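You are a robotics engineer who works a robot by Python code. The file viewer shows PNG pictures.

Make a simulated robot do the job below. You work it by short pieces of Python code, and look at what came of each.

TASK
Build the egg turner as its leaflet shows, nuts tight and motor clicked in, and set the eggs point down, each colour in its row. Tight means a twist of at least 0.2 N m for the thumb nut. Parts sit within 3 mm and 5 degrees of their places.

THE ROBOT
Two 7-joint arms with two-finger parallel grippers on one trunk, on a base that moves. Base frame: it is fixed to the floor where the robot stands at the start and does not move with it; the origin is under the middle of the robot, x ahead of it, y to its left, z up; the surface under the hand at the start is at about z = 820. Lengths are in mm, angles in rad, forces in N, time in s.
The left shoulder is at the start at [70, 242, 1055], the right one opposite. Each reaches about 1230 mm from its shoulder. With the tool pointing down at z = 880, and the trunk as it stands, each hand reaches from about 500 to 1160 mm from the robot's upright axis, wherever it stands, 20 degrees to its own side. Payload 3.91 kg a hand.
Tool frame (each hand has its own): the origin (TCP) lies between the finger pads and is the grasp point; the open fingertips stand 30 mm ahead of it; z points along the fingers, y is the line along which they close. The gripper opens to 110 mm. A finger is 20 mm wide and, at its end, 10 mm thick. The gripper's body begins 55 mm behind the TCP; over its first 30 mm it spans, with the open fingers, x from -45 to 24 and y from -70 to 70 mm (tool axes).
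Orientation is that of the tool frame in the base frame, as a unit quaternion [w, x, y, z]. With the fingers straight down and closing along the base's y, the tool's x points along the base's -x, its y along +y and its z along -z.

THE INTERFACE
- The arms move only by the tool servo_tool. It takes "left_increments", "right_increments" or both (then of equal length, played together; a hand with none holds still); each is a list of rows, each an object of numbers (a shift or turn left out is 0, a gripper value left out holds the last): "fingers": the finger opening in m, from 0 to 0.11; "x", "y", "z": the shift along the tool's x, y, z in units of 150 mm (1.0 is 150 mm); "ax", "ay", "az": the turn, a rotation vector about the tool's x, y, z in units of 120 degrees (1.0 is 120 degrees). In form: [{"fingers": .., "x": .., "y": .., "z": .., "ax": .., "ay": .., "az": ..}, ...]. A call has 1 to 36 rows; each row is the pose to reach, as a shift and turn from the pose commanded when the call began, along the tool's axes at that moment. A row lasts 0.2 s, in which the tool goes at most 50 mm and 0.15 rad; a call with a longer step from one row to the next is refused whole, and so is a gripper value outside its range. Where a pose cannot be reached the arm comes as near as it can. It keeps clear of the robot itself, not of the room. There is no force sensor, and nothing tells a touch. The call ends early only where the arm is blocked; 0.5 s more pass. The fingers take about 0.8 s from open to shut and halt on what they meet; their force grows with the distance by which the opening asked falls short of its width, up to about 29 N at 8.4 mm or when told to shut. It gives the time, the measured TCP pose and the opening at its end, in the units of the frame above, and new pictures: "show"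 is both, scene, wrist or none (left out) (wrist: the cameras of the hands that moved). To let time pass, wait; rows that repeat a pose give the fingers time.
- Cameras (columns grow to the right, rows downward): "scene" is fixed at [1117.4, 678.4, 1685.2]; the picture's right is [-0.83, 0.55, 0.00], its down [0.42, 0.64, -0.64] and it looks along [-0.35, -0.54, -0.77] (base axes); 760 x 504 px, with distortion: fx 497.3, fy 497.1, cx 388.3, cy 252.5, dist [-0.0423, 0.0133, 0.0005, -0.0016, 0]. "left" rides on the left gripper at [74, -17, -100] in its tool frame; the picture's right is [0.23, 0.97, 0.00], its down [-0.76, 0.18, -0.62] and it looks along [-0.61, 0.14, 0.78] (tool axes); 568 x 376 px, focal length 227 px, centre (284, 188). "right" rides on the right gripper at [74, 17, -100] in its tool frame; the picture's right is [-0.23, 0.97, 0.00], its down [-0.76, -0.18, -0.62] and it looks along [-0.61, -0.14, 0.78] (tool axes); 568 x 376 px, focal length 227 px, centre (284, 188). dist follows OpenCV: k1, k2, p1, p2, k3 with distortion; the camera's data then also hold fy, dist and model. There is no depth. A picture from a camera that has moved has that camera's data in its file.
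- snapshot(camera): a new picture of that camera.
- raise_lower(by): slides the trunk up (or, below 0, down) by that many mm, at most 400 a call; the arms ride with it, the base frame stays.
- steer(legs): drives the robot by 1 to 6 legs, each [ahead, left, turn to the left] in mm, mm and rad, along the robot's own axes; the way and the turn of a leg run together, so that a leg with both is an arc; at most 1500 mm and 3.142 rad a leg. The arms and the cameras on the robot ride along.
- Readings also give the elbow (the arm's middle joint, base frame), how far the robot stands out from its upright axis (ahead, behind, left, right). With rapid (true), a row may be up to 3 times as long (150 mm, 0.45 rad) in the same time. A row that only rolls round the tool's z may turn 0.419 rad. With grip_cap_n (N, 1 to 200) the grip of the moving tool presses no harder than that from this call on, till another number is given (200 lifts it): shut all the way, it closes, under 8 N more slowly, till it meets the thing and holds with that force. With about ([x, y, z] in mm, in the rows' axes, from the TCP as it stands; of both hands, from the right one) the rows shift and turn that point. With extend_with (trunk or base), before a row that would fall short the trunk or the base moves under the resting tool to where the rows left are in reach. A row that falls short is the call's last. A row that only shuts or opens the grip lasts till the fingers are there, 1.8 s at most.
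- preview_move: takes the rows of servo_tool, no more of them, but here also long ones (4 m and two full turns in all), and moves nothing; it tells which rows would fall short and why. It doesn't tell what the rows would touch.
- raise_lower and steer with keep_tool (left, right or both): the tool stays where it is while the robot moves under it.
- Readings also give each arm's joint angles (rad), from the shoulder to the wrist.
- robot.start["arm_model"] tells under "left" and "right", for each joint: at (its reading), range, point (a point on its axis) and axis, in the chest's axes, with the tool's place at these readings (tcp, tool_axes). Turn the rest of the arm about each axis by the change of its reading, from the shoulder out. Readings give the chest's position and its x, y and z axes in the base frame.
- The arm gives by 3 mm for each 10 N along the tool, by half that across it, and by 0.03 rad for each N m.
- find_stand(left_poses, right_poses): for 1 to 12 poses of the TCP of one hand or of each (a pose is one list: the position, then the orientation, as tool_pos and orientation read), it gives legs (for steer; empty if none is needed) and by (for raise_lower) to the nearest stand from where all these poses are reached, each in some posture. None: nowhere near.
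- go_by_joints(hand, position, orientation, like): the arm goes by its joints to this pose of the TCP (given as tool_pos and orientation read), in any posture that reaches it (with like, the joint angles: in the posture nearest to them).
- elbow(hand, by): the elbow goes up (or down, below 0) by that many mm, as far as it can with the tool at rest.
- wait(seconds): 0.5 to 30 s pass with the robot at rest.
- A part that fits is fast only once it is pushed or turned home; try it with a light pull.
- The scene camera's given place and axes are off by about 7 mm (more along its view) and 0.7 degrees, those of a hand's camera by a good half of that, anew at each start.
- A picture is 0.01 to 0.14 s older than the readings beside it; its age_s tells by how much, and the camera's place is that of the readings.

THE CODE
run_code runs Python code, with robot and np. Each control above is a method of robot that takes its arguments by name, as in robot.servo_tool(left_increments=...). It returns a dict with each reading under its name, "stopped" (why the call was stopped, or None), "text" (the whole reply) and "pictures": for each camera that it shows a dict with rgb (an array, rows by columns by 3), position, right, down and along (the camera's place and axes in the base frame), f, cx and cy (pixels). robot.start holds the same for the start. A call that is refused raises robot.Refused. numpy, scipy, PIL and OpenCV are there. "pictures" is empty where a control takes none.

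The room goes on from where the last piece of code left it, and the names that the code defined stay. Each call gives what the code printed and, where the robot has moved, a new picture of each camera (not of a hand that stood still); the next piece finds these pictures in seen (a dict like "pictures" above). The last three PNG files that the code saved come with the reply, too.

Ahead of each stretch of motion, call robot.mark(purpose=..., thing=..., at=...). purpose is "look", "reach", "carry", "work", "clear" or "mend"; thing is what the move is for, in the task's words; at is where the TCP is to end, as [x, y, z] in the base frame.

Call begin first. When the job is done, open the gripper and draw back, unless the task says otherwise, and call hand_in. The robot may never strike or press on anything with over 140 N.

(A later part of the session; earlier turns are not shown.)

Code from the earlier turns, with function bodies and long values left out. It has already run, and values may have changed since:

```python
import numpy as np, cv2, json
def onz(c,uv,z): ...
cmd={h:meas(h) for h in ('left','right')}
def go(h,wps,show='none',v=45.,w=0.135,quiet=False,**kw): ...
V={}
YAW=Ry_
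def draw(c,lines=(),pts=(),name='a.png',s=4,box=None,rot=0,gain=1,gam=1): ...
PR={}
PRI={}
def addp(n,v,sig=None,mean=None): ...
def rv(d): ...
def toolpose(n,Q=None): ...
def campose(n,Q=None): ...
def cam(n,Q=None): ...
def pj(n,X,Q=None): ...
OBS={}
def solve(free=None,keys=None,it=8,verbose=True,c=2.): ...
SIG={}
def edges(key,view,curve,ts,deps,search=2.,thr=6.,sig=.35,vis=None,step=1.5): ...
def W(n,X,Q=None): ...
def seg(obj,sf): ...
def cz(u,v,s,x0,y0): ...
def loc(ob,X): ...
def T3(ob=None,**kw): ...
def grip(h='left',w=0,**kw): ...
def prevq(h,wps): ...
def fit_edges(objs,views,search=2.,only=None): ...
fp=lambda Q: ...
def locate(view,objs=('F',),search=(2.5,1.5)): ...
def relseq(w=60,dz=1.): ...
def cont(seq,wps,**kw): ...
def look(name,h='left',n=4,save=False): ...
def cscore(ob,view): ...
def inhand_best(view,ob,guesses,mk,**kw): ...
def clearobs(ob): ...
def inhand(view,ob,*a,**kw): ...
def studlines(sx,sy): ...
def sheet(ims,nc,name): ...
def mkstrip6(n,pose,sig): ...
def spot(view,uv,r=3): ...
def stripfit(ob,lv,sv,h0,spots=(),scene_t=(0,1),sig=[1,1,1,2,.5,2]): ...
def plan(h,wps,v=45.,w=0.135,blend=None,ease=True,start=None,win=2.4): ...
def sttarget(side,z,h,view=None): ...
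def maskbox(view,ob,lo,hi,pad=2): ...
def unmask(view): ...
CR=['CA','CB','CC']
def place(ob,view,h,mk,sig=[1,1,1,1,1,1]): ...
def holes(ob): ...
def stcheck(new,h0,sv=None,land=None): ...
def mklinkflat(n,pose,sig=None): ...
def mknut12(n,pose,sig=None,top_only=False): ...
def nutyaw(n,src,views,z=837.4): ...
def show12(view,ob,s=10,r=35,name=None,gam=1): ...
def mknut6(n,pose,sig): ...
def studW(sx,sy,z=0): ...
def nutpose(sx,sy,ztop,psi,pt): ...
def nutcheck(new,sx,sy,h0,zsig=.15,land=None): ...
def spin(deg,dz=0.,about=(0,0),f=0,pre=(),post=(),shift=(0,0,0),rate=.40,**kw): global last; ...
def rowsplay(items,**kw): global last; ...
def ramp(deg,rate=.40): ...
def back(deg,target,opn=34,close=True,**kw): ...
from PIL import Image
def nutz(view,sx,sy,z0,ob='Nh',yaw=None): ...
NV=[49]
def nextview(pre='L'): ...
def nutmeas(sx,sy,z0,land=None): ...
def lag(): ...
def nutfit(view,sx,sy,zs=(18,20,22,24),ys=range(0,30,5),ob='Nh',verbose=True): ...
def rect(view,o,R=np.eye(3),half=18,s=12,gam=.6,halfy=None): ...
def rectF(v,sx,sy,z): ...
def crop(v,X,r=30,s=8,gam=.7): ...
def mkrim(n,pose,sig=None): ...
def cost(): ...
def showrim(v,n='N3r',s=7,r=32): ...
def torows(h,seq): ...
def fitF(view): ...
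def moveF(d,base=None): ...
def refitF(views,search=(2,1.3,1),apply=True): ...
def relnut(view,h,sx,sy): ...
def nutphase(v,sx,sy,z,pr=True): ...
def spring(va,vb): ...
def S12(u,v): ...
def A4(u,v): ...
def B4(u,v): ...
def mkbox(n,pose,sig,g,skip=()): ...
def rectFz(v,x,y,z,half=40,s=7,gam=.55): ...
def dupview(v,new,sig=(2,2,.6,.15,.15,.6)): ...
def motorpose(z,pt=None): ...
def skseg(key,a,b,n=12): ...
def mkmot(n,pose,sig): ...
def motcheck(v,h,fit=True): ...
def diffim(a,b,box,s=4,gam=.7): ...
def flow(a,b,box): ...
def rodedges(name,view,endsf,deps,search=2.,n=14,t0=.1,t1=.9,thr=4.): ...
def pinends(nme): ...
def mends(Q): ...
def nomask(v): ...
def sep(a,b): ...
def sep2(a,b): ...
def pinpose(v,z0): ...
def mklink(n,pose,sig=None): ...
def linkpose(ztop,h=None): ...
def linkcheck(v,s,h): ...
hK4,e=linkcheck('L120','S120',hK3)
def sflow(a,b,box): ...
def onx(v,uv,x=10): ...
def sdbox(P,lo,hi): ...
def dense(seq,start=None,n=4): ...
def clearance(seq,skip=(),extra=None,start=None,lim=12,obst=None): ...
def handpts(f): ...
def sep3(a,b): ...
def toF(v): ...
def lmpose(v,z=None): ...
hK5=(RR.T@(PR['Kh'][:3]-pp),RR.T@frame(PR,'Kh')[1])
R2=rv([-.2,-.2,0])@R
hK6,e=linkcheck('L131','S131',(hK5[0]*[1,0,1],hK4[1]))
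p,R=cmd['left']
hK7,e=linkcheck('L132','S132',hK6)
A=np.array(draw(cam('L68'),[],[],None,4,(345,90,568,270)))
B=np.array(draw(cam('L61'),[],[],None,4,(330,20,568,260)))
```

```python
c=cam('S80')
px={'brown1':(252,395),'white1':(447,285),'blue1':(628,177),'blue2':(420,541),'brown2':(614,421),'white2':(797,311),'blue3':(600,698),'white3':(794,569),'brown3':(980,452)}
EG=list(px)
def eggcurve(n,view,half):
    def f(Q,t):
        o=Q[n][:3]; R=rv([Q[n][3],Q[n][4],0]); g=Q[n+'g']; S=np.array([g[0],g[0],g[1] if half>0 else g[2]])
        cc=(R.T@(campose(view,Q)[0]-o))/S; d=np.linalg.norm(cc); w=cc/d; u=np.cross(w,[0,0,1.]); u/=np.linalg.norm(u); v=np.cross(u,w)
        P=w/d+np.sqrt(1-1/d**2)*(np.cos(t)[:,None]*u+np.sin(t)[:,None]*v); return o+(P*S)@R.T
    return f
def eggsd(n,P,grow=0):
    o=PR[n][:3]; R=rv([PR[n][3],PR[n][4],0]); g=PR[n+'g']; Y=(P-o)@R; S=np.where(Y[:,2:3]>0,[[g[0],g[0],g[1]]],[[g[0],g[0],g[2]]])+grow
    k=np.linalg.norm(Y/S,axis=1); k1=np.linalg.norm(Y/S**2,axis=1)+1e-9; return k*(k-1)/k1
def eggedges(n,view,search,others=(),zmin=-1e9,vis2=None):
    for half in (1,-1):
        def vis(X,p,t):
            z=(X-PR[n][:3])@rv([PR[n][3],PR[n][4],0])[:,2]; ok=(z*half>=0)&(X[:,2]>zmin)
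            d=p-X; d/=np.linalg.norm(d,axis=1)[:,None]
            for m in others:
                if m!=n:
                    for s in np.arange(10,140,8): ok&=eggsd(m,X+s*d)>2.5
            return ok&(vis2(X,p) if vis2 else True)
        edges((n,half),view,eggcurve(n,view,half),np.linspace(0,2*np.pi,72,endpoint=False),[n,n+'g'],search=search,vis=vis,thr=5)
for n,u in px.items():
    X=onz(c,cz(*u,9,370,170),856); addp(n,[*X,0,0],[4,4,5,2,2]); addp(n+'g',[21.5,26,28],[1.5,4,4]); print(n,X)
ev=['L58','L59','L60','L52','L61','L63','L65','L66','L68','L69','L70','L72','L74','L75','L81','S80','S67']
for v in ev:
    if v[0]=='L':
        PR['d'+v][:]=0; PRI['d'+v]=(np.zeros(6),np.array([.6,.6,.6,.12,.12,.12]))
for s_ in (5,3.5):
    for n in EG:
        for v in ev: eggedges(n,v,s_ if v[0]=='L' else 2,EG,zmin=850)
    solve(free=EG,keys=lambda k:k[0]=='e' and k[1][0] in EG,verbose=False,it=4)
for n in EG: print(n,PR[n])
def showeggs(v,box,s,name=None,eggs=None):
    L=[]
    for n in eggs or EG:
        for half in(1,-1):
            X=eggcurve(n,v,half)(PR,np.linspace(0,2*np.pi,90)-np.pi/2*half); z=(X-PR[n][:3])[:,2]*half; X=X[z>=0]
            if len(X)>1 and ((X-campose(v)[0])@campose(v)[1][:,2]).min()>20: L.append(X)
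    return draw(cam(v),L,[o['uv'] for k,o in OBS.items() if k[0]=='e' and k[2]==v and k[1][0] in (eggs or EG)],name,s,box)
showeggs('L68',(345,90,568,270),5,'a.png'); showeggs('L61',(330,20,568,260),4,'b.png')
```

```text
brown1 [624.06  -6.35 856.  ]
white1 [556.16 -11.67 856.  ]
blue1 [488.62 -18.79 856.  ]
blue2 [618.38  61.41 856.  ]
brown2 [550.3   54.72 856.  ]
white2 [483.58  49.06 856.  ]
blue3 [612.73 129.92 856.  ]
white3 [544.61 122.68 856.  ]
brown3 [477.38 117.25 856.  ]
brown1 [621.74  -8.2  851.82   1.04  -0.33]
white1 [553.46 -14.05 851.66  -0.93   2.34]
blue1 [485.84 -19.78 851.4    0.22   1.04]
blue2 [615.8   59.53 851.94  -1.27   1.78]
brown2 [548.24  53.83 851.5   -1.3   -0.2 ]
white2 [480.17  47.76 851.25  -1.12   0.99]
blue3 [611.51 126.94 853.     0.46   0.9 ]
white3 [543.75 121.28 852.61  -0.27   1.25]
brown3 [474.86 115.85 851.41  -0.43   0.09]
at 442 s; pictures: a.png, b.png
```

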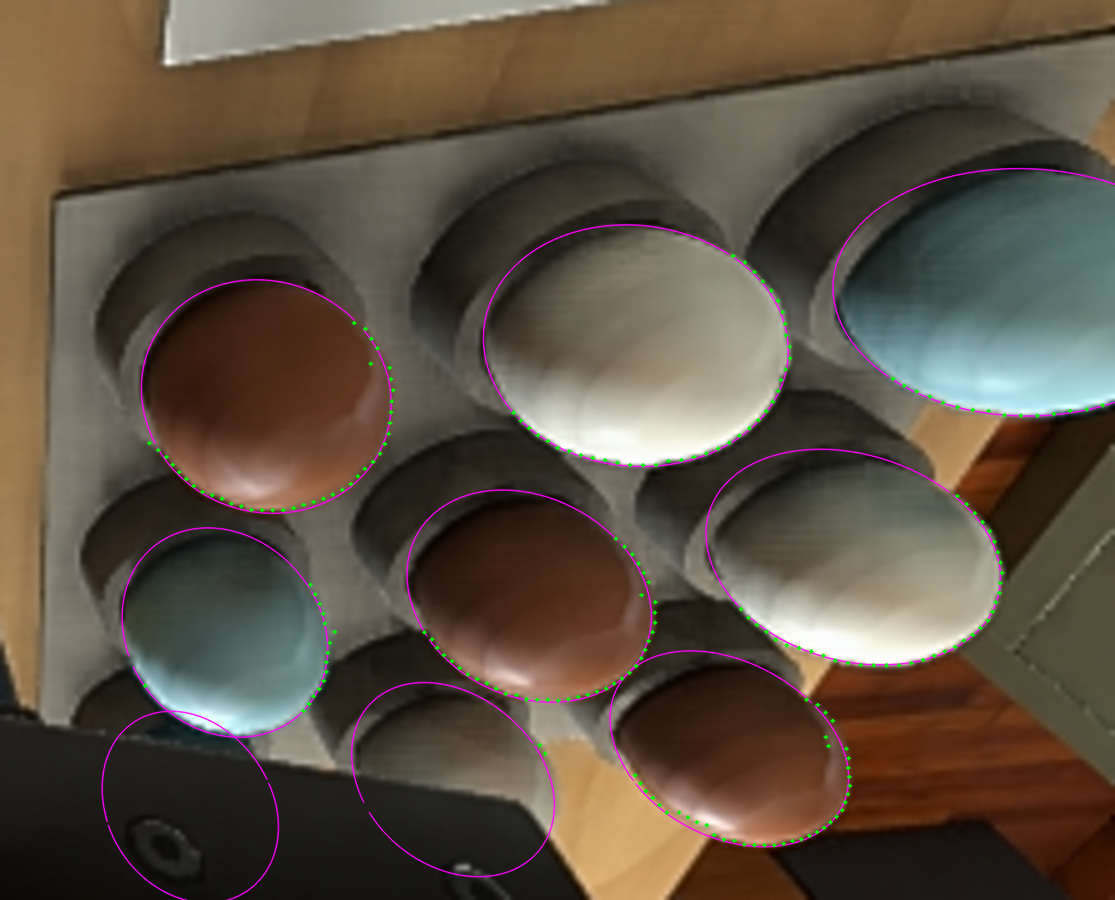

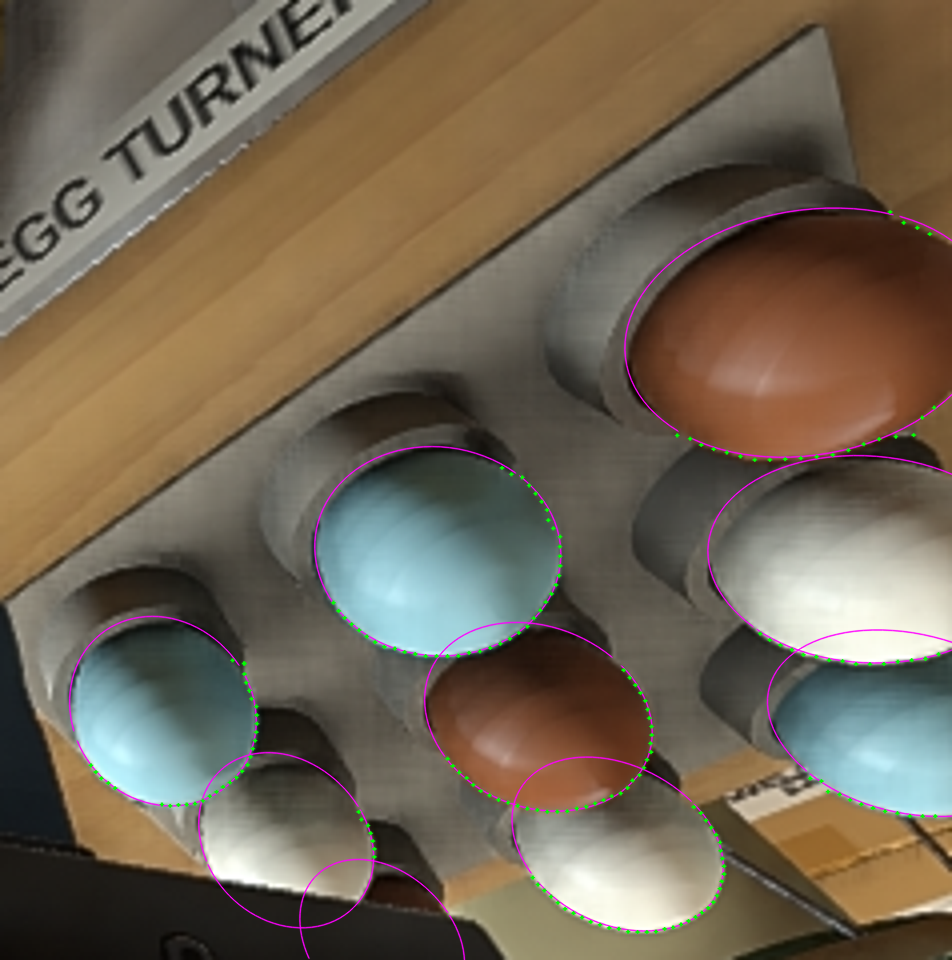

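```python
PH=np.linspace(-np.pi/2+.02,np.pi/2-.02,300)
def prof(a,b,k):
    u=np.sin(PH); r=a*np.cos(PH)*(1+k*u); z=b*u; rp=(-a*u*(1+k*u)+a*k*np.cos(PH)**2)/(b*np.cos(PH)); return r,z,rp
def eggpar(n,Q): return Q['eg'][0]*Q[n+'g'][0],Q['eg'][1]*Q[n+'g'][0],Q[n+'g'][1]/100
def eggcurve(n,view,half=1):
    def f(Q,t):
        o=Q[n][:3]; R=rv([Q[n][3],Q[n][4],0]); r,z,rp=prof(*eggpar(n,Q)); C=R.T@(campose(view,Q)[0]-o); rho=np.hypot(C[0],C[1]); tc=np.arctan2(C[1],C[0])
        g=r+rp*(C[2]-z); ph=np.interp(-rho*np.cos(t),np.maximum.accumulate(-g),PH); a,b,k=eggpar(n,Q); rr=a*np.cos(ph)*(1+k*np.sin(ph))
        return o+np.c_[rr*np.cos(t+tc),rr*np.sin(t+tc),b*np.sin(ph)]@R.T
    return f
def eggsd(n,P,grow=0):
    o=PR[n][:3]; a,b,k=eggpar(n,PR); Y=(P-o)@rv([PR[n][3],PR[n][4],0]); A=a*(1+k*np.clip(Y[:,2:3]/b,-1,1)); S=np.c_[A,A,0*A+b]
    kk=np.linalg.norm(Y/S,axis=1); k1=np.linalg.norm(Y/S**2,axis=1)+1e-9; return kk*(kk-1)/k1
def eggedges(n,view,search,others=(),zmin=-1e9,vis2=None):
    def vis(X,p,t):
        ok=X[:,2]>zmin; d=p-X; d/=np.linalg.norm(d,axis=1)[:,None]
        for m in others:
            if m!=n and np.linalg.norm(PR[m][:2]-PR[n][:2])<150:
                ss=np.arange(10,140,8); ok&=(eggsd(m,(X[:,None]+ss[None,:,None]*d[:,None]).reshape(-1,3)).reshape(len(X),-1).min(1)>2.5)
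        return ok&(vis2(X,p) if vis2 else True)
    return edges((n,1),view,eggcurve(n,view),np.linspace(0,2*np.pi,90,endpoint=False),[n,n+'g','eg'],search=search,vis=vis,thr=5)
addp('eg',[21.3,28],[1.5,3])
for n in EG:
    clearobs(n); addp(n,[*PR[n][:2],850,0,0],[4,4,5,2,2]); addp(n+'g',[1,5],[.02,15],mean=[1,0])
for s_ in (3,2,1.3):
    for n in EG:
        for v in ev: eggedges(n,v,s_ if v[0]=='L' else 1.5,EG,zmin=841)
    solve(free=EG+[n+'g' for n in EG]+['eg']+(['d'+v for v in ev if v[0]=='L'] if s_<3 else []),keys=lambda k:k[0]=='e' and k[1][0] in EG,verbose=False,it=4)
print(PR['eg'],SIG['eg'])
for n in EG: print(n,PR[n],'scale,taper%',PR[n+'g'],'+-',SIG[n+'g'][1].round(1),'top',(PR[n][2]+eggpar(n,PR)[1]).round(1))
def showeggs(v,box,s,name=None,eggs=None,gam=1):
    L=[X for X in [eggcurve(n,v)(PR,np.linspace(0,2*np.pi,90)) for n in eggs or EG] if ((X-campose(v)[0])@campose(v)[1][:,2]).min()>20]
    return draw(cam(v),L,[o['uv'] for k,o in OBS.items() if k[0]=='e' and k[2]==v and k[1][0] in (eggs or EG)],name,s,box,gam=gam)
showeggs('L68',(345,90,568,270),5,'a.png'); showeggs('L61',(330,20,568,260),4,'b.png')
```

```text
[21.21 26.12] [0.15 0.38]
brown1 [622.62  -8.11 850.92   2.67  -2.22] scale,taper% [1.   5.54] +- 1.8 top 877.1
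white1 [554.82 -14.14 850.8   -1.31   0.56] scale,taper% [1.   7.85] +- 1.9 top 877.0
blue1 [487.31 -19.83 850.79  -0.7    0.35] scale,taper% [1.   7.36] +- 2.0 top 876.9
blue2 [616.4   59.28 850.93  -0.09   1.46] scale,taper% [1.   6.51] +- 2.0 top 877.1
brown2 [549.17  53.55 851.04  -0.17  -0.24] scale,taper% [1.   5.77] +- 1.9 top 877.1
white2 [481.75  47.67 850.89  -1.03   0.18] scale,taper% [1.   8.52] +- 2.0 top 877.0
blue3 [610.96 126.78 850.59   0.22  -0.57] scale,taper% [ 1.   11.26] +- 2.3 top 876.6
white3 [543.37 121.04 850.91   0.14  -0.24] scale,taper% [1.  8.8] +- 2.3 top 877.0
brown3 [475.97 115.29 851.01  -0.68  -0.09] scale,taper% [1.   3.82] +- 2.2 top 877.1
at 442 s; pictures: a.png, b.png
```

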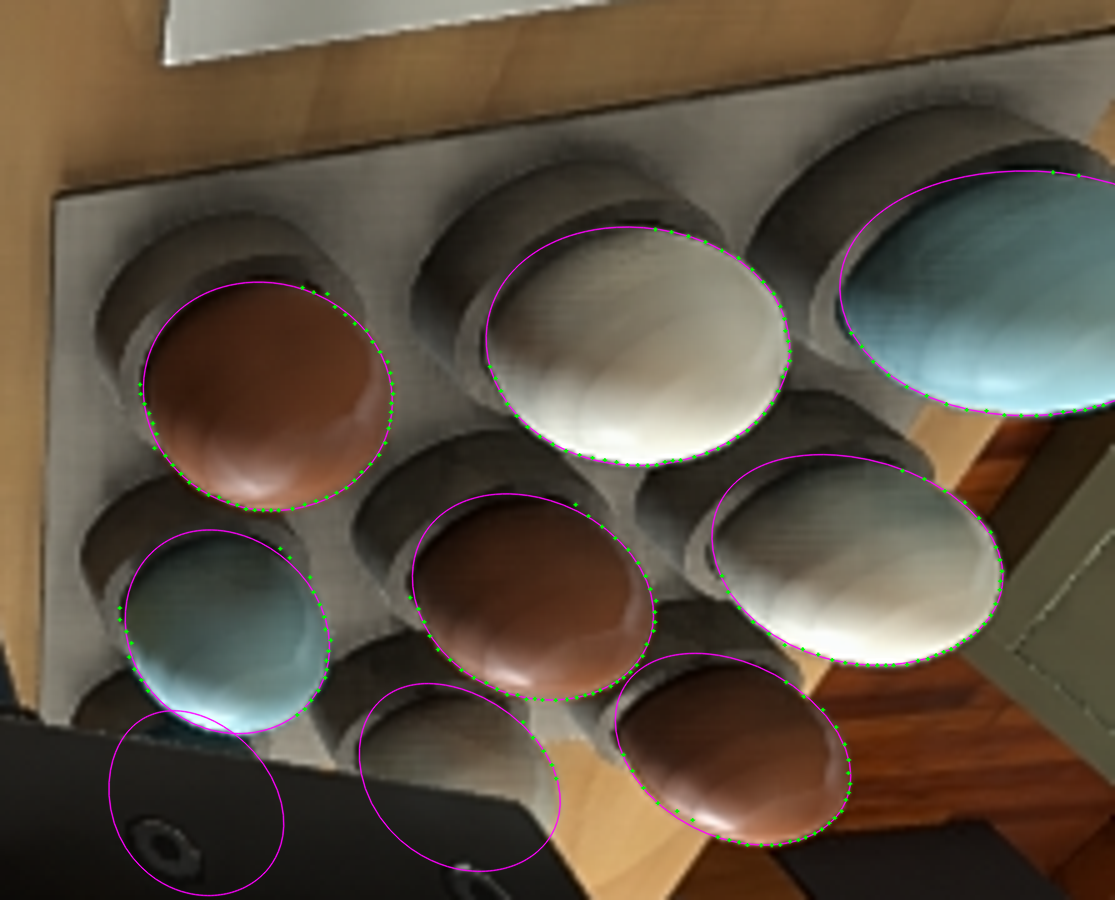

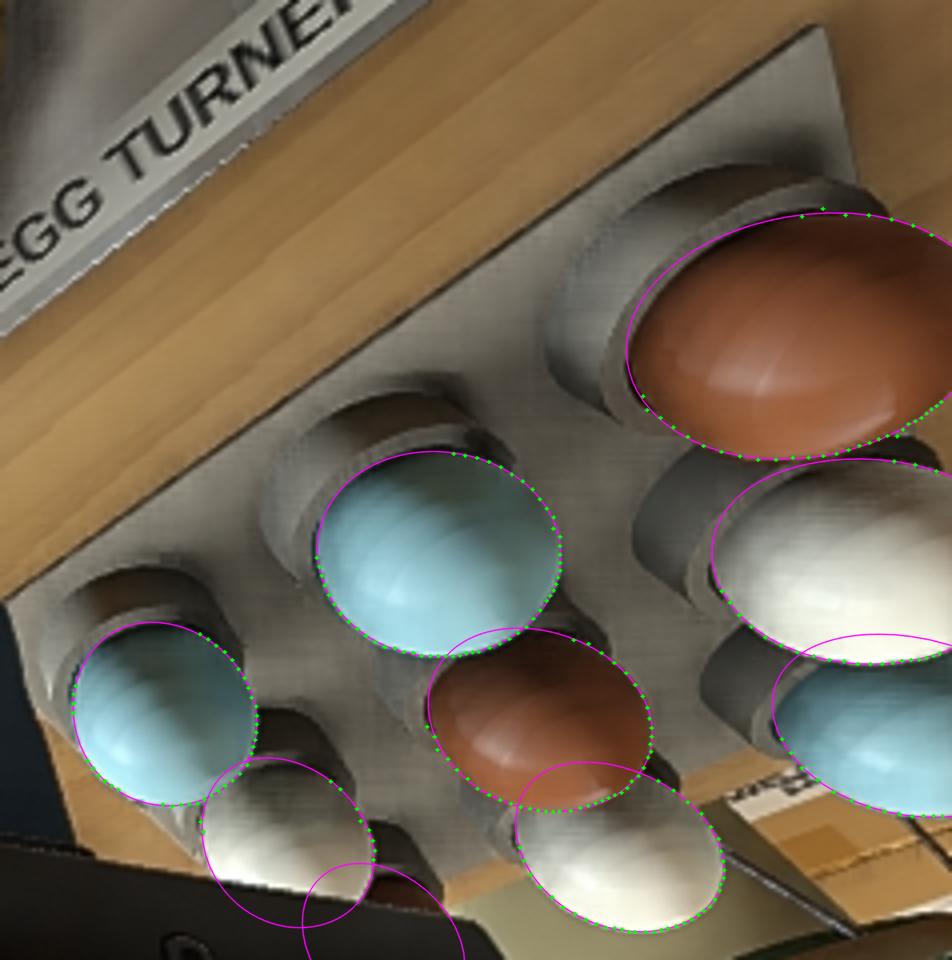

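```python
p,R=cmd['left']; Re=YAW(4.9-90)
for n in EG:
    g=np.r_[PR[n][:2],877.]
    print(n,prevq('left',[(p+[0,0,40],R),([720,50,965],YAW(-110)),(g+[0,0,75],Re),(g,Re)])[:330])
print([j['range'] for j in robot.start['arm_model']['left']['joints']] if 'joints' in robot.start['arm_model']['left'] else robot.start['arm_model']['left'])
# cup rims
addp('cup',[838,24.5,20.5],[4,3,3])
ok=0
for s_ in (4,2.5,1.3):
    for n in ('brown1','white1','blue2','brown2','blue3'):
        for v in ('L68','L61','L58','L66','L75','L70'):
            for key,i in (('o',1),):
                def cv(Q,t,n=n,i=i): return np.c_[Q[n][0]+Q['cup'][i]*np.cos(t),Q[n][1]+Q['cup'][i]*np.sin(t),Q['cup'][0]+0*t]
                def vis(X,p,t,n=n): d=p[:2]-PR[n][:2]; return (np.cos(t)*d[0]+np.sin(t)*d[1])/np.linalg.norm(d)>.3
                edges(('cup',n,key),v,cv,np.linspace(0,2*np.pi,60,endpoint=False),['cup'],search=s_,vis=vis)
    solve(free=['cup'],keys=lambda k:k[0]=='e' and k[1][0]=='cup',verbose=s_<1.5)
t=np.linspace(0,6.3,50)
draw(cam('L61'),[np.c_[PR[n][0]+PR['cup'][1]*np.cos(t),PR[n][1]+PR['cup'][1]*np.sin(t),PR['cup'][0]+0*t] for n in ('brown1','blue2','blue3')],[],'a.png',4,(330,20,568,260))
draw(cam('L76'),[],[],'b.png',5,(0,0,310,170),gam=.7)
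```

```text
brown1 every row is in reach
white1 every row is in reach
blue1 every row is in reach
blue2 every row is in reach
brown2 every row is in reach
white2 every row is in reach
blue3 every row is in reach
white3 every row is in reach
brown3 every row is in reach
{'at': [-0.17942, 2.13, 0.37926, 2.12372, 2.119, -1.41284, 0.66933], 'range': [[-1.15192, 2.96706], [-0.40143, 2.56563], [-2.56563, 2.56563], [0.03491, 2.51327], [-2.86234, 2.86234], [-2.00713, 2.00713], [-3.00197, 3.00197]], 'point': [[61.9, 154.2, 1.4], [61.9, 240.9, 1.6], [76.6, 378.3, 86.6], [146.9, 691.6, 290.6], [292.7, 616.7, 286.5], [556.5, 408.9, 236.5], [557.3, 409.0, 181.5]], 'axis': [[0.0, -1.0, -0.0015], [0.9853, 0.0003, -0.1708], [-0.0906, -0.8469, -0.524], [0.2303, 0.4941, -0.8383], [-0.7769, 0.6121, 0.1474], [-0.6201, -0.7844, -0.011], [-0.0147, -0.0024, 0.9999]], 'slides': [False, False, False, False, False, False, False], 'tcp': [559.2, 409.4, 46.5], 'tool_axes': [[-0.9999, -0.0002, -0.0147], [-0.0002, 1.0, 0.0024], [0.0147, 0.0024, -0.9999]]}
cup [840.5   24.92  20.5 ] +- [0.11 0.08 3.  ]
at 442 s; pictures: scene, a.png, b.png
```

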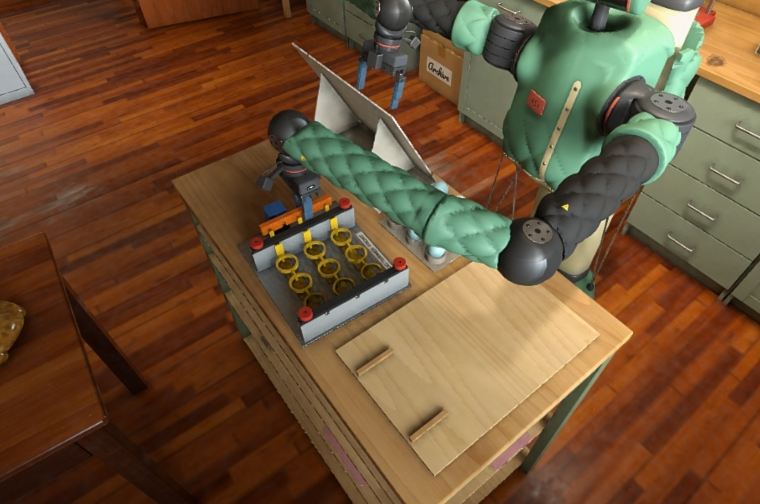

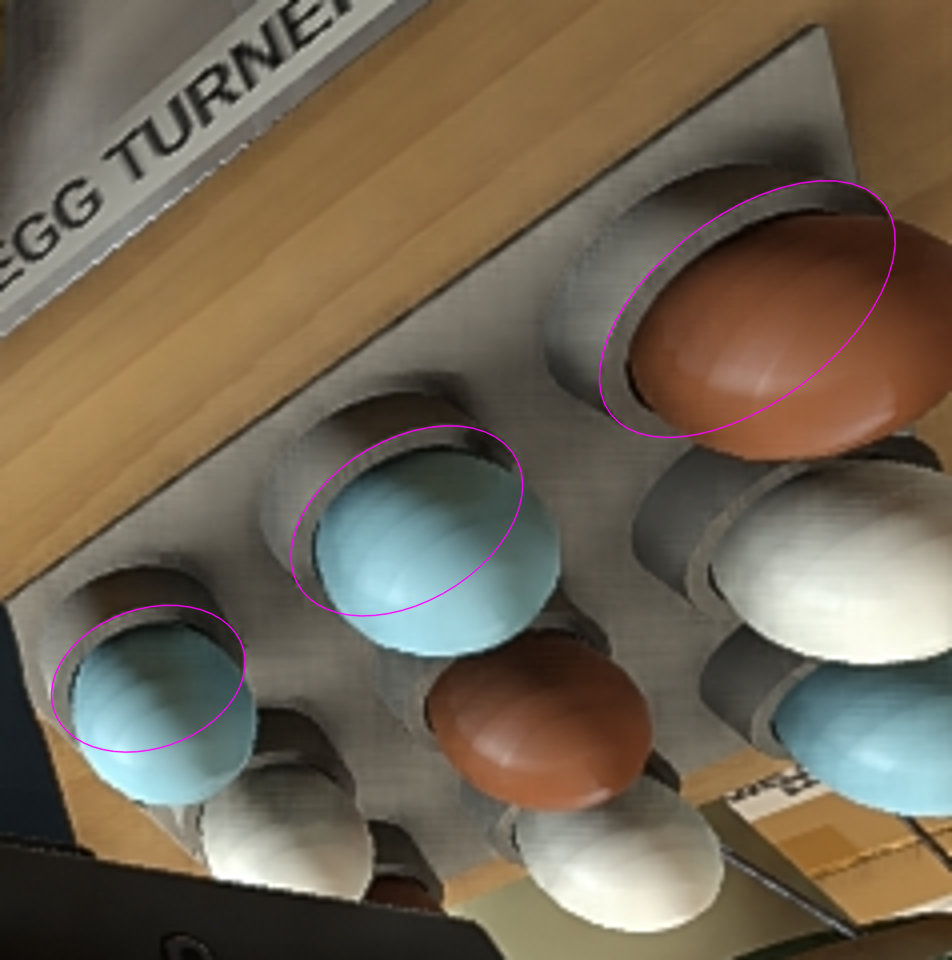

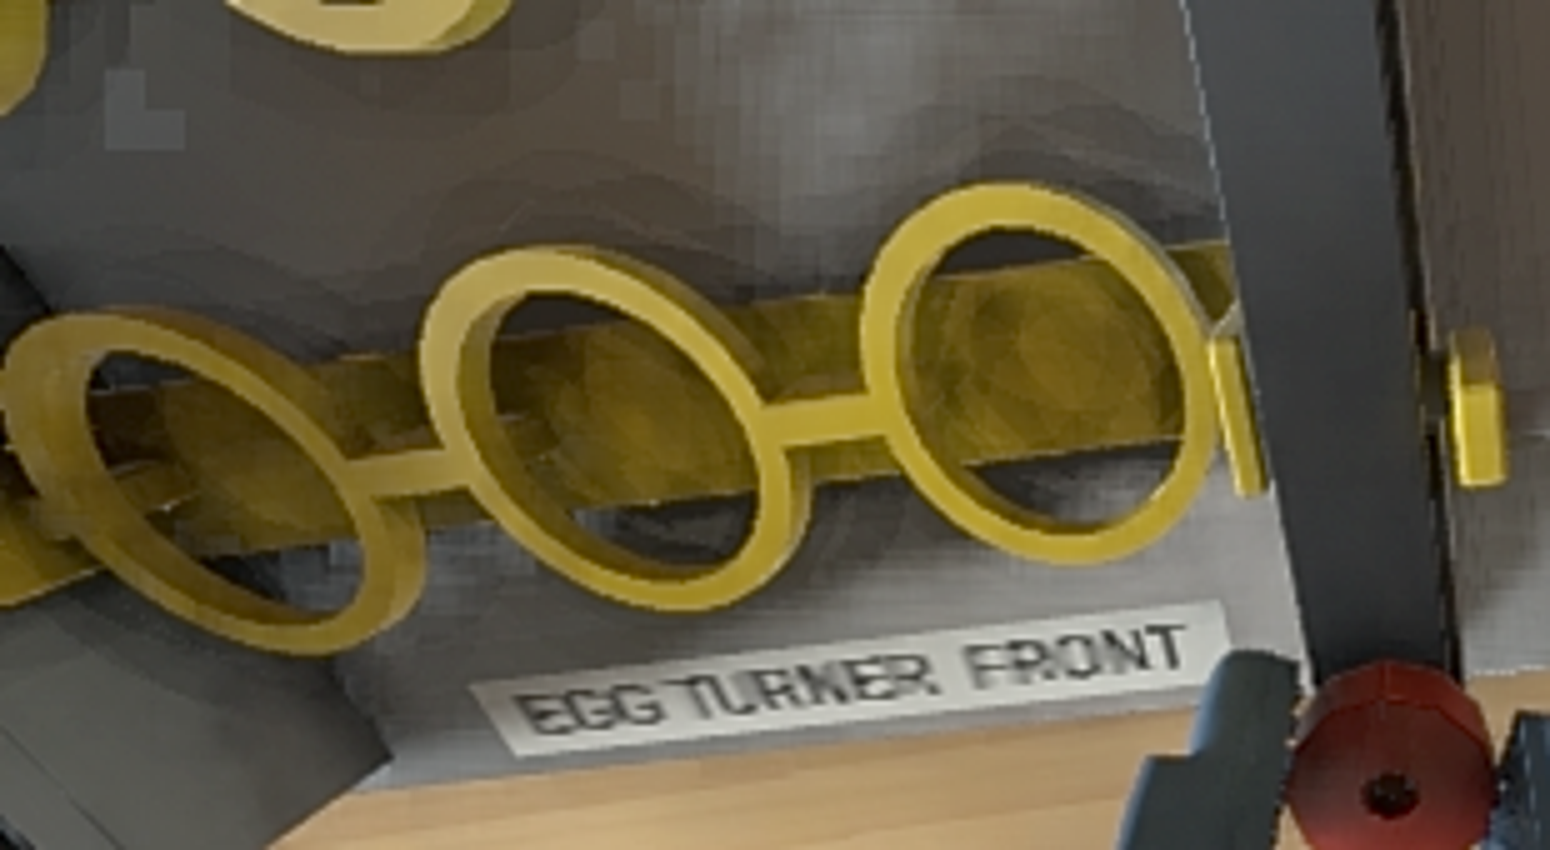

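```python
bv=[]
for v in ('L76','L65','L66','L88','L77'):
    n=dupview(v,v+'g',(3,3,.6,.15,.15,1.5)); PR['d'+n][:]=0; PRI['d'+n]=(np.zeros(6),PRI['d'+n][1])
    p_,R_=toolpose(n); mknut12('Nh',[*(p_+R_@[0,0,21]),0,0,0]); maskbox(n,'Nh',(-14,-14,-13),(14,14,0),1); locate(n,CR+['F'],(5,3,2,1.2)); unmask(n); bv.append(n)
bv+=['L118','L131','L133']
addp('bar',[13,-21.],[3,6])
for s_ in (5,3,1.5):
    for cr in CR:
        for v in bv:
            for sg in(-1,1):
                cv=seg(cr,lambda Q,sg=sg:((-85,sg*Q['bar'][0],Q['bar'][1]),(85,sg*Q['bar'][0],Q['bar'][1])))
                def vis(X,p,t,cr=cr,sg=sg):
                    Y=loc(cr,X); C=loc(cr,p); ok=np.ones(len(X),bool)
                    for z in (0,-3.5,-7):
                        H=Y+(C-Y)*((z-Y[:,2])/(C[2]-Y[:,2]))[:,None]
                        for y0 in(-64,0,64): r=np.hypot(H[:,0]-y0,H[:,1]); ok&=(r<17)|(r>27.5)
                        ok&=(np.abs(H[:,1])>6)|(np.min([np.abs(H[:,0]-y0) for y0 in(-64,0,64)],0)<17); ok&=np.abs(H[:,1])<42
                    return ok&(C[1]*sg<13)
                edges(('bar',cr,sg),v,cv,np.linspace(0,1,80),['bar'],search=s_,vis=vis)
    solve(free=['bar'],keys=lambda k:k[0]=='e' and k[1][0]=='bar',verbose=s_<2)
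print('tray corner',T3(L68=cz(42,156,4,345,90),L61=cz(820,24,4,330,20),S80=cz(85,468,9,370,170)))
print('tray corner',T3(L61=cz(3,602,4,330,20),S80=cz(582,922,9,370,170)))
L=[W(cr,[[-90,s*PR['bar'][0],PR['bar'][1]],[90,s*PR['bar'][0],PR['bar'][1]]]) for cr in ('CC',) for s in(-1,1)]
draw(cam('L76g'),L,[o['uv'] for k,o in OBS.items() if k[0]=='e' and k[1][0]=='bar' and k[2]=='L76g'],'b.png',5,(0,0,310,170),gam=.7)
```

```text
L76g pose fix [-1.67  2.64  0.13 -0.21 -0.14 -0.19] +- [0.12 0.09 0.11 0.04 0.07 0.03] offset [-1.95  1.15  0.66] [ 0.05 -0.13 -0.02]
L65g pose fix [-1.65  2.19 -1.09 -0.2  -0.04 -0.42] +- [0.12 0.1  0.22 0.07 0.07 0.03] offset [-0.91  1.77 -0.2 ] [-0.22 -0.11 -0.09]
L66g pose fix [-1.28  2.15 -1.44 -0.34 -0.1  -0.31] +- [0.12 0.11 0.21 0.07 0.08 0.03] offset [-0.8   1.65 -0.14] [ 0.01 -0.04  0.58]
L88g pose fix [-0.15  0.11 -0.85 -0.05  0.46 -0.17] +- [0.15 0.13 0.15 0.05 0.07 0.04] offset [ 0.49 -0.95 -1.07] [-0.31  0.55  0.73]
L77g pose fix [-2.01  2.02 -0.83 -0.13  0.37 -0.47] +- [0.1  0.1  0.12 0.04 0.05 0.02] offset [-1.64  0.79  0.52] [ 0.1   0.44 -0.2 ]
bar [ 12.88 -20.85] +- [0.06 0.15]
tray corner (array([657.93, -38.83, 819.3 ]), [array([1.1, 0.2]), array([-0.6,  0.8]), array([-0.6,  0.2])])
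tray corner (array([630.28, 151.77, 801.28]), [array([0.1, 0.1]), array([-0.,  0.])])
at 442 s; pictures: b.png
```

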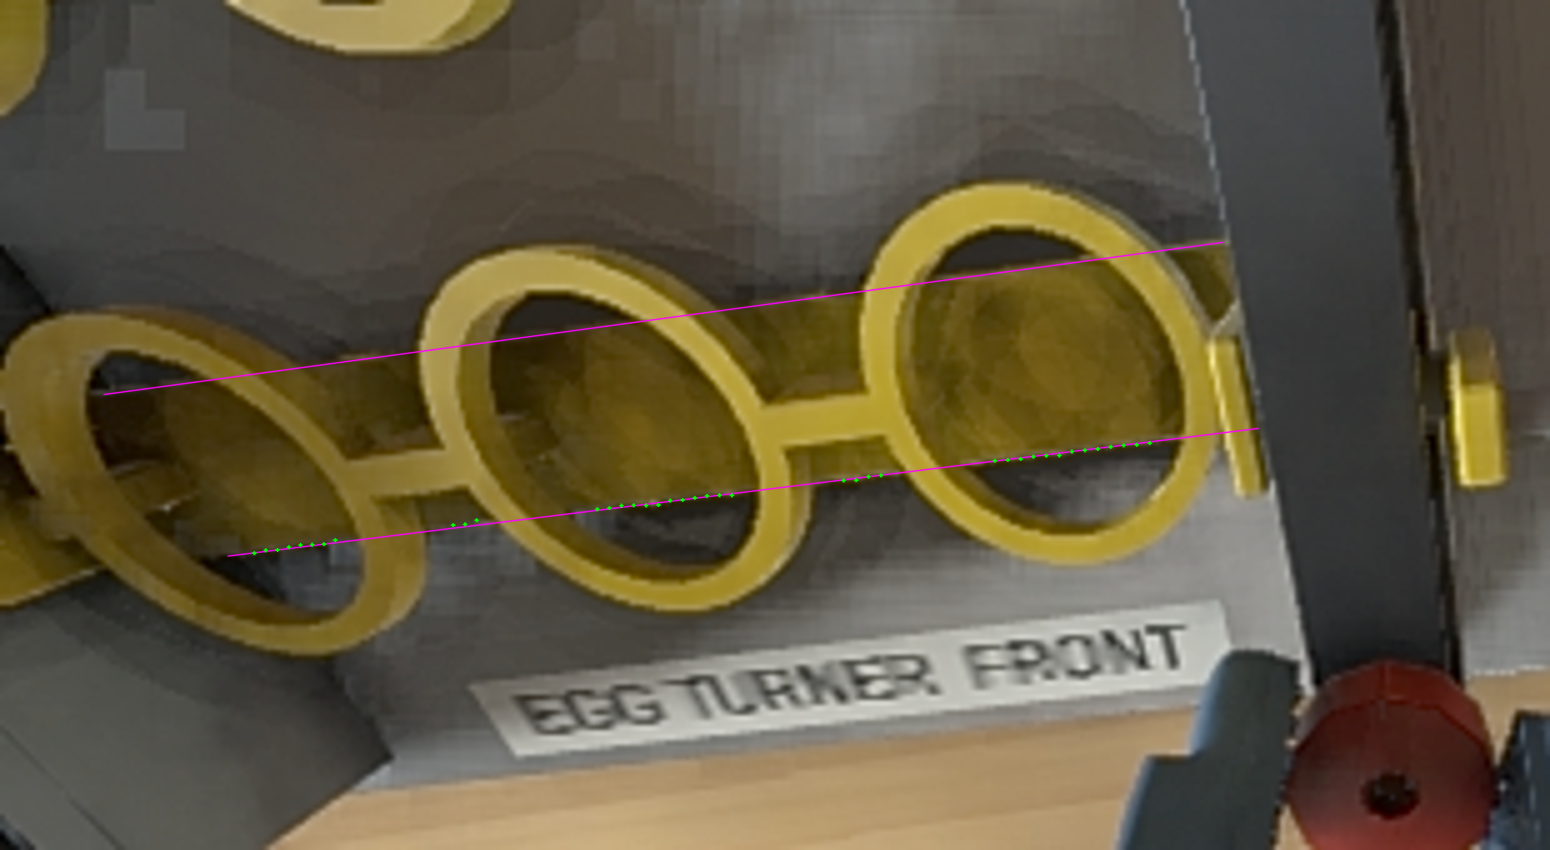

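```python
_hp=handpts
def handpts(f):
    P=[(x,y,z) for z in(-85,-110,-130) for x in(-45,-10,24) for y in np.linspace(-75,75,7)]+[(45*np.cos(a),45*np.sin(a),z) for a in np.linspace(0,6.28,12,endpoint=False) for z in(-150,-180,-210,-240,-270)]
    return np.vstack([_hp(f),P])
l0=np.array([449,-85,822.]); lu=np.array([599,-69,1084.])-l0; lL=np.linalg.norm(lu); lu/=lL; lw=np.array([.1075,-.994,0]); lw-=lu*(lw@lu); lw/=np.linalg.norm(lw); LR=np.c_[lu,lw,np.cross(lu,lw)]
def obst(skip=()):
    o={'leaflet':lambda P:sdbox((P-l0)@LR,(0,0,-3),(lL,420,3))}
    for n in EG:
        if n not in skip: o[n]=lambda P,n=n:eggsd(n,P)
    return o
# one shape for all eggs
for n in EG: PR[n+'g'][:]=[1,7.3]
def eggpts(c):
    return np.array([(c[0]+r*np.cos(a),c[1]+r*np.sin(a),c[2]+z) for r,z in((21.3,-2),(20,9),(16,18),(10,26),(0,31.5)) for a in np.linspace(0,6.28,12,endpoint=False)])
PSI_T=4.9-90; OPN=54; ZG=877.
def ringW(cr,y): return W(cr,[-y,0,0])[0]
print([loc('F',ringW(cr,y)).round(1) for cr in CR for y in(-64,64)])
def fitegg(n,views,sig,search=(3,2,1.2),zmin=-1e9,others=None,vis2=None):
    clearobs(n); addp(n,PR[n].copy(),sig)
    for s_ in search:
        for v in views: eggedges(n,v,s_ if v[0]=='L' else min(s_,2),EG if others is None else others,zmin=zmin,vis2=vis2)
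        solve(free=[n],keys=lambda k:k[0]=='e' and k[1][0]==n,verbose=False,it=4)
def reach_egg(n,pre):
    g=np.r_[PR[n][:2],ZG]; Re=YAW(PSI_T)
    wp=list(pre)+[(g+[14,2,50],Re,OPN),(g+[0,0,42],Re,OPN,30),(g+[0,0,14],Re,OPN,22),(g,Re,OPN,10)]
    cl=clearance(plan('left',wp),obst=obst(),lim=15); print('clearance',cl); t=prevq('left',wp); print(t)
    assert min(cl.values())>3.5 and 'short' not in t
    robot.mark(purpose='reach',thing=n[:-1]+' egg',at=[float(v) for v in g])
    go('left',wp); v=nextview(); look(v)
    # hand against the eggs in the tray
    es=[m for m in EG if PR[m][0]<700]
    for s_ in (5,3,1.3):
        for m in es: eggedges(m,v,s_,EG,zmin=841)
        PRI['d'+v]=(np.zeros(6),np.array([.8,.8,.8,.12,.12,.12])); solve(free=['d'+v],keys=lambda k:k[0]=='e' and k[2]==v,verbose=False)
    p,R=toolpose(v); e=R.T@(PR[n][:3]-p); print(v,'fix',PR['d'+v],'egg in tool',e); return v,e
NV[0]=134
p,R=cmd['left']
v,e=reach_egg('brown1',[(p+[0,0,32],R,26,16),(p+[-12,18,42],YAW(-168),34),([715,-15,962],YAW(-100),OPN),([680,-5,945],YAW(PSI_T),OPN)])
showeggs(v,(100,0,480,250),3.4,'a.png')
```

```text
[array([ 70.4, -63.4, -28.7]), array([ 70.4,  64.6, -28.7]), array([  0. , -63.9, -28.5]), array([  0.2,  64.1, -28.6]), array([-69.7, -63.4, -28.5]), array([-70.1,  64.6, -28.6])]
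clearance {'link': 5.5, 'wallR': 6.2, 'crank0': 5.4, 'leaflet': 13.6, 'brown1': 5.6, 'white1': 9.8}
every row is in reach
left pos [620.9  -8.7 877.2] err [-1.72 -0.59  0.2 ] rot err deg [ 0.01 -0.16 -0.28] w 53.4 q [ 1.58  0.54 -1.52  2.07  1.6  -1.62  0.04] t 446.5
L134 fix [ 0.71  0.57 -0.05 -0.02 -0.05  0.08] egg in tool [ 0.47  0.05 25.92]
at 446 s; pictures: scene, left, a.png
```

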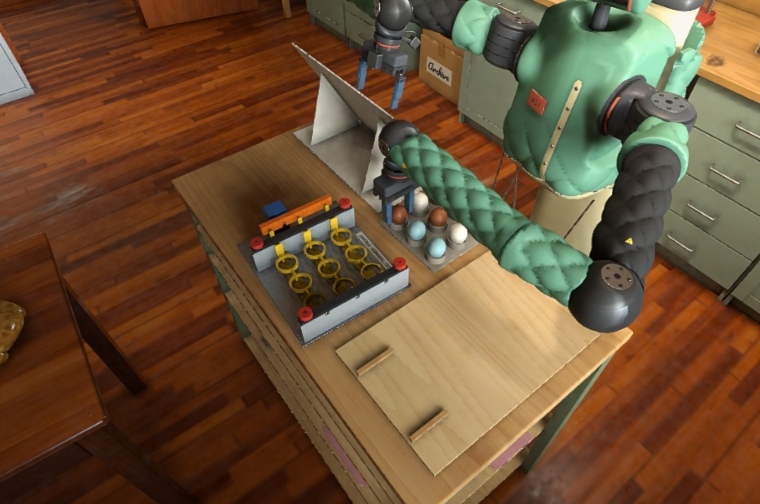

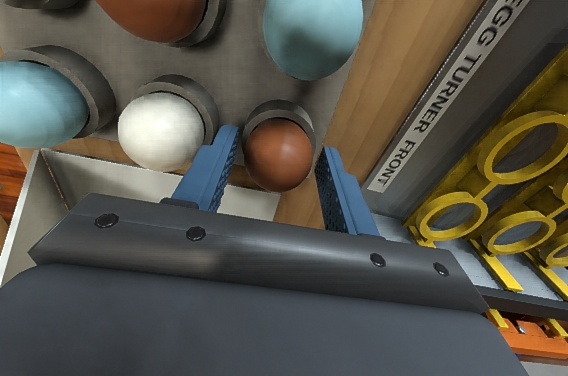

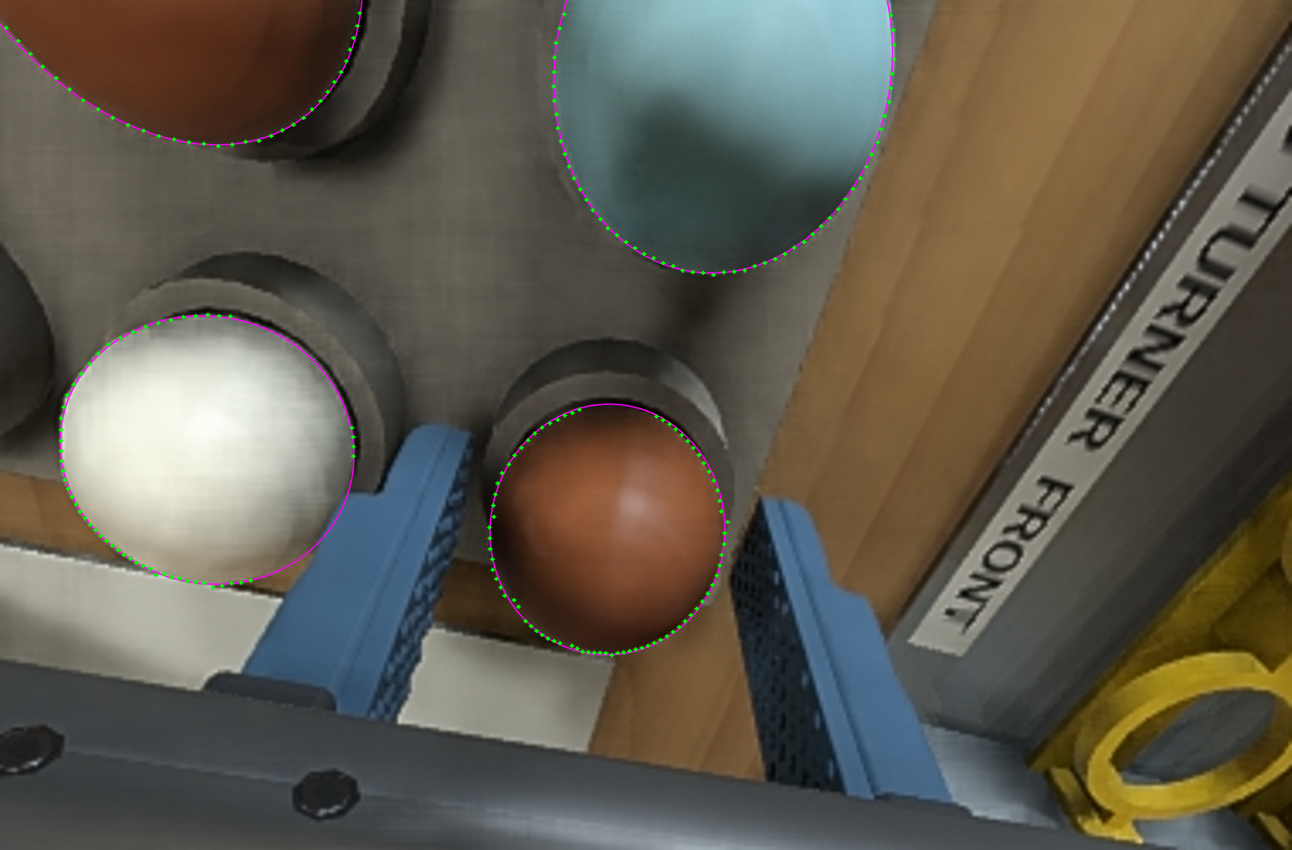

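```python
grip('left',0,grip_cap_n=8); g,Re=cmd['left']; look('L135')
robot.mark(purpose='carry',thing='brown egg',at=[float(v) for v in ringW('CA',-64)+[0,0,36.5]])
go('left',[(g+[0,0,8],Re,0,7),(g+[0,0,45],Re,0,18)]); look('L136'); look('S136','scene',8); NV[0]=137
print('egg in picture: on closing',flow('L134','L135',(255,125,303,190)),'on lifting',flow('L135','L136',(255,125,303,190)))
p,R=toolpose('L136'); Image.fromarray(crop('S136',p+R@[0,0,25],28,14,.9)).save('a.png')
```

```text
left pos [621.3  -8.6 876.7] err [-1.32 -0.49 -0.3 ] rot err deg [ 0.24  0.09 -0.28] w 42.3 q [ 1.58  0.54 -1.52  2.06  1.6  -1.62  0.04] t 447.8
left pos [625.  -8. 923.] err [2.38 0.11 1.  ] rot err deg [ 0.24  0.09 -0.28] w 42.3 q [ 1.62  0.54 -1.47  2.05  1.66 -1.66  0.03] t 449.3
egg in picture: on closing (array([-0.07,  0.32]), 0.996) on lifting (array([-1.21, -6.71]), 0.889)
at 449 s; pictures: scene, left, a.png
```

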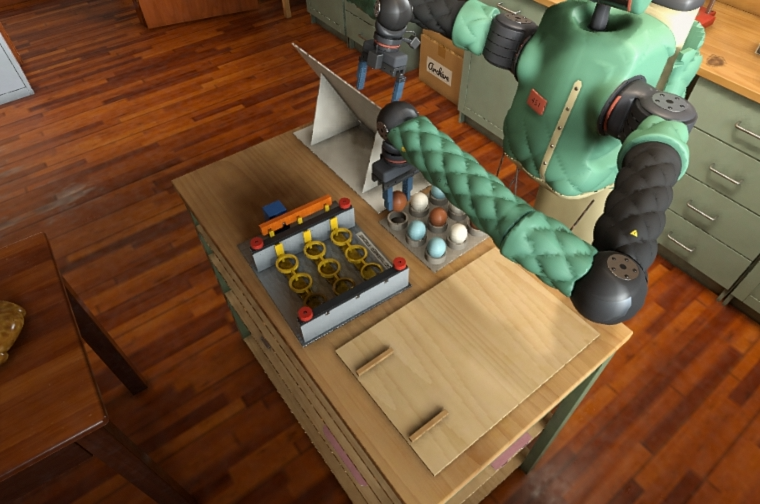

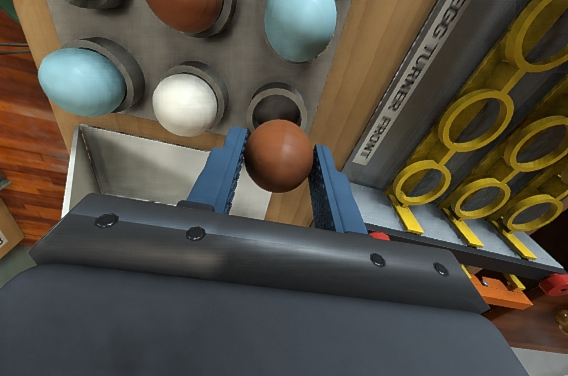

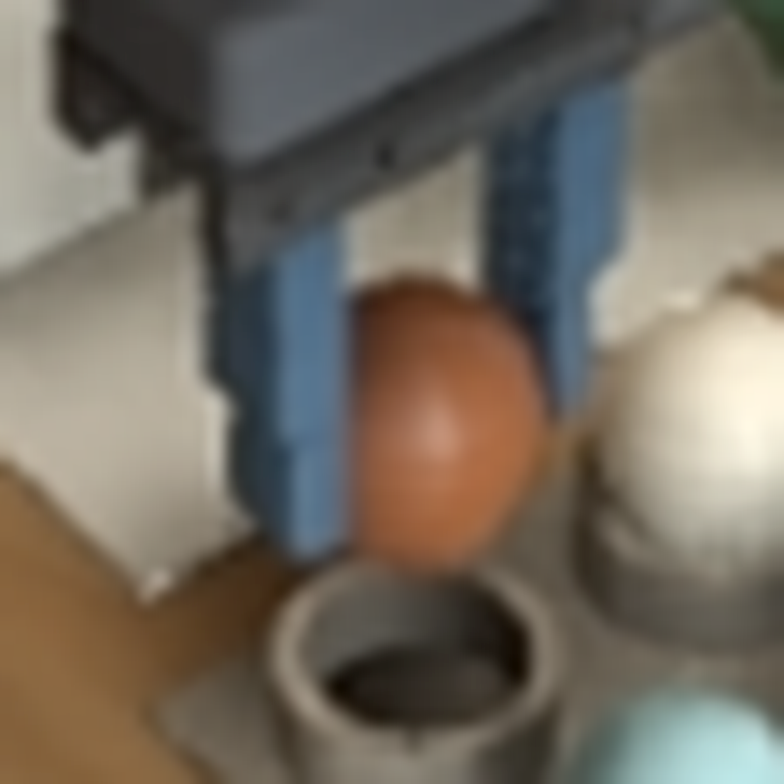

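```python
def fingervis(v):
    p,R=toolpose(v); f=V[v]['w']
    def vis2(X,c):
        d=c-X; d/=np.linalg.norm(d,axis=1)[:,None]; ss=np.arange(1,90,2.); P=((X[:,None]+ss[None,:,None]*d[:,None]).reshape(-1,3)-p)@R; P[:,1]=np.abs(P[:,1])
        sd=np.minimum(sdbox(P,(-10,f/2,-55),(10,f/2+14,31)),sdbox(P,(-45,-1,-120),(24,75,-55))).reshape(len(X),-1).min(1); return sd>1.5
    return vis2
n='brown1'; es=[m for m in EG if m!=n]
for s_ in (4,2,1.3):
    for m in es: eggedges(m,'L136',s_,es,zmin=841)
    solve(free=['dL136'],keys=lambda k:k[0]=='e' and k[2]=='L136',verbose=False)
p,R=toolpose('L136'); PR[n][:3]=p+R@e; PR[n][3:]=0; nomask('L136')
fitegg(n,['L136','S136'],[1.5,1.5,1.5,3,3],others=[],vis2=fingervis('L136')); print(R.T@(PR[n][:3]-p),PR[n][3:],SIG[n])
eg0=PR['eg'].copy(); PRI[n+'g']=(np.array([1,7.]),np.array([.0001,10]))
for s_ in (2,1.3):
    for v in ('L136','S136'): eggedges(n,v,s_,[],vis2=fingervis('L136'))
    solve(free=[n,n+'g','eg'],keys=lambda k:k[0]=='e' and k[1][0]==n,verbose=s_<1.5)
print('in tool',R.T@(PR[n][:3]-p),'top/bottom',R.T@(PR[n][:3]-p)+[0,0,-PR['eg'][1]],PR['eg'][1]*2)
c=pj('S136',PR[n][:3])[0].astype(int)
Image.fromarray(np.hstack([np.array(showeggs('L136',(235,110,325,200),7,None,[n])),np.array(showeggs('S136',(c[0]-21,c[1]-21,c[0]+21,c[1]+21),15,None,[n]))])).save('a.png'); unmask('L136')
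```

```text
[-0.07  0.   26.29] [2.25 0.91] [0.13 0.22 0.39 1.56 1.53]
brown1 [624.85  -8.36 895.94   0.61   0.49] +- [0.17 0.5  0.81 2.54 1.56]
brown1g [1.   6.42] +- [0.  4.8]
eg [21.27 26.53] +- [0.25 0.76]
in tool [-0.22  0.03 26.46] top/bottom [-0.22  0.03 -0.07] 53.061153551356384
at 449 s; pictures: a.png
```

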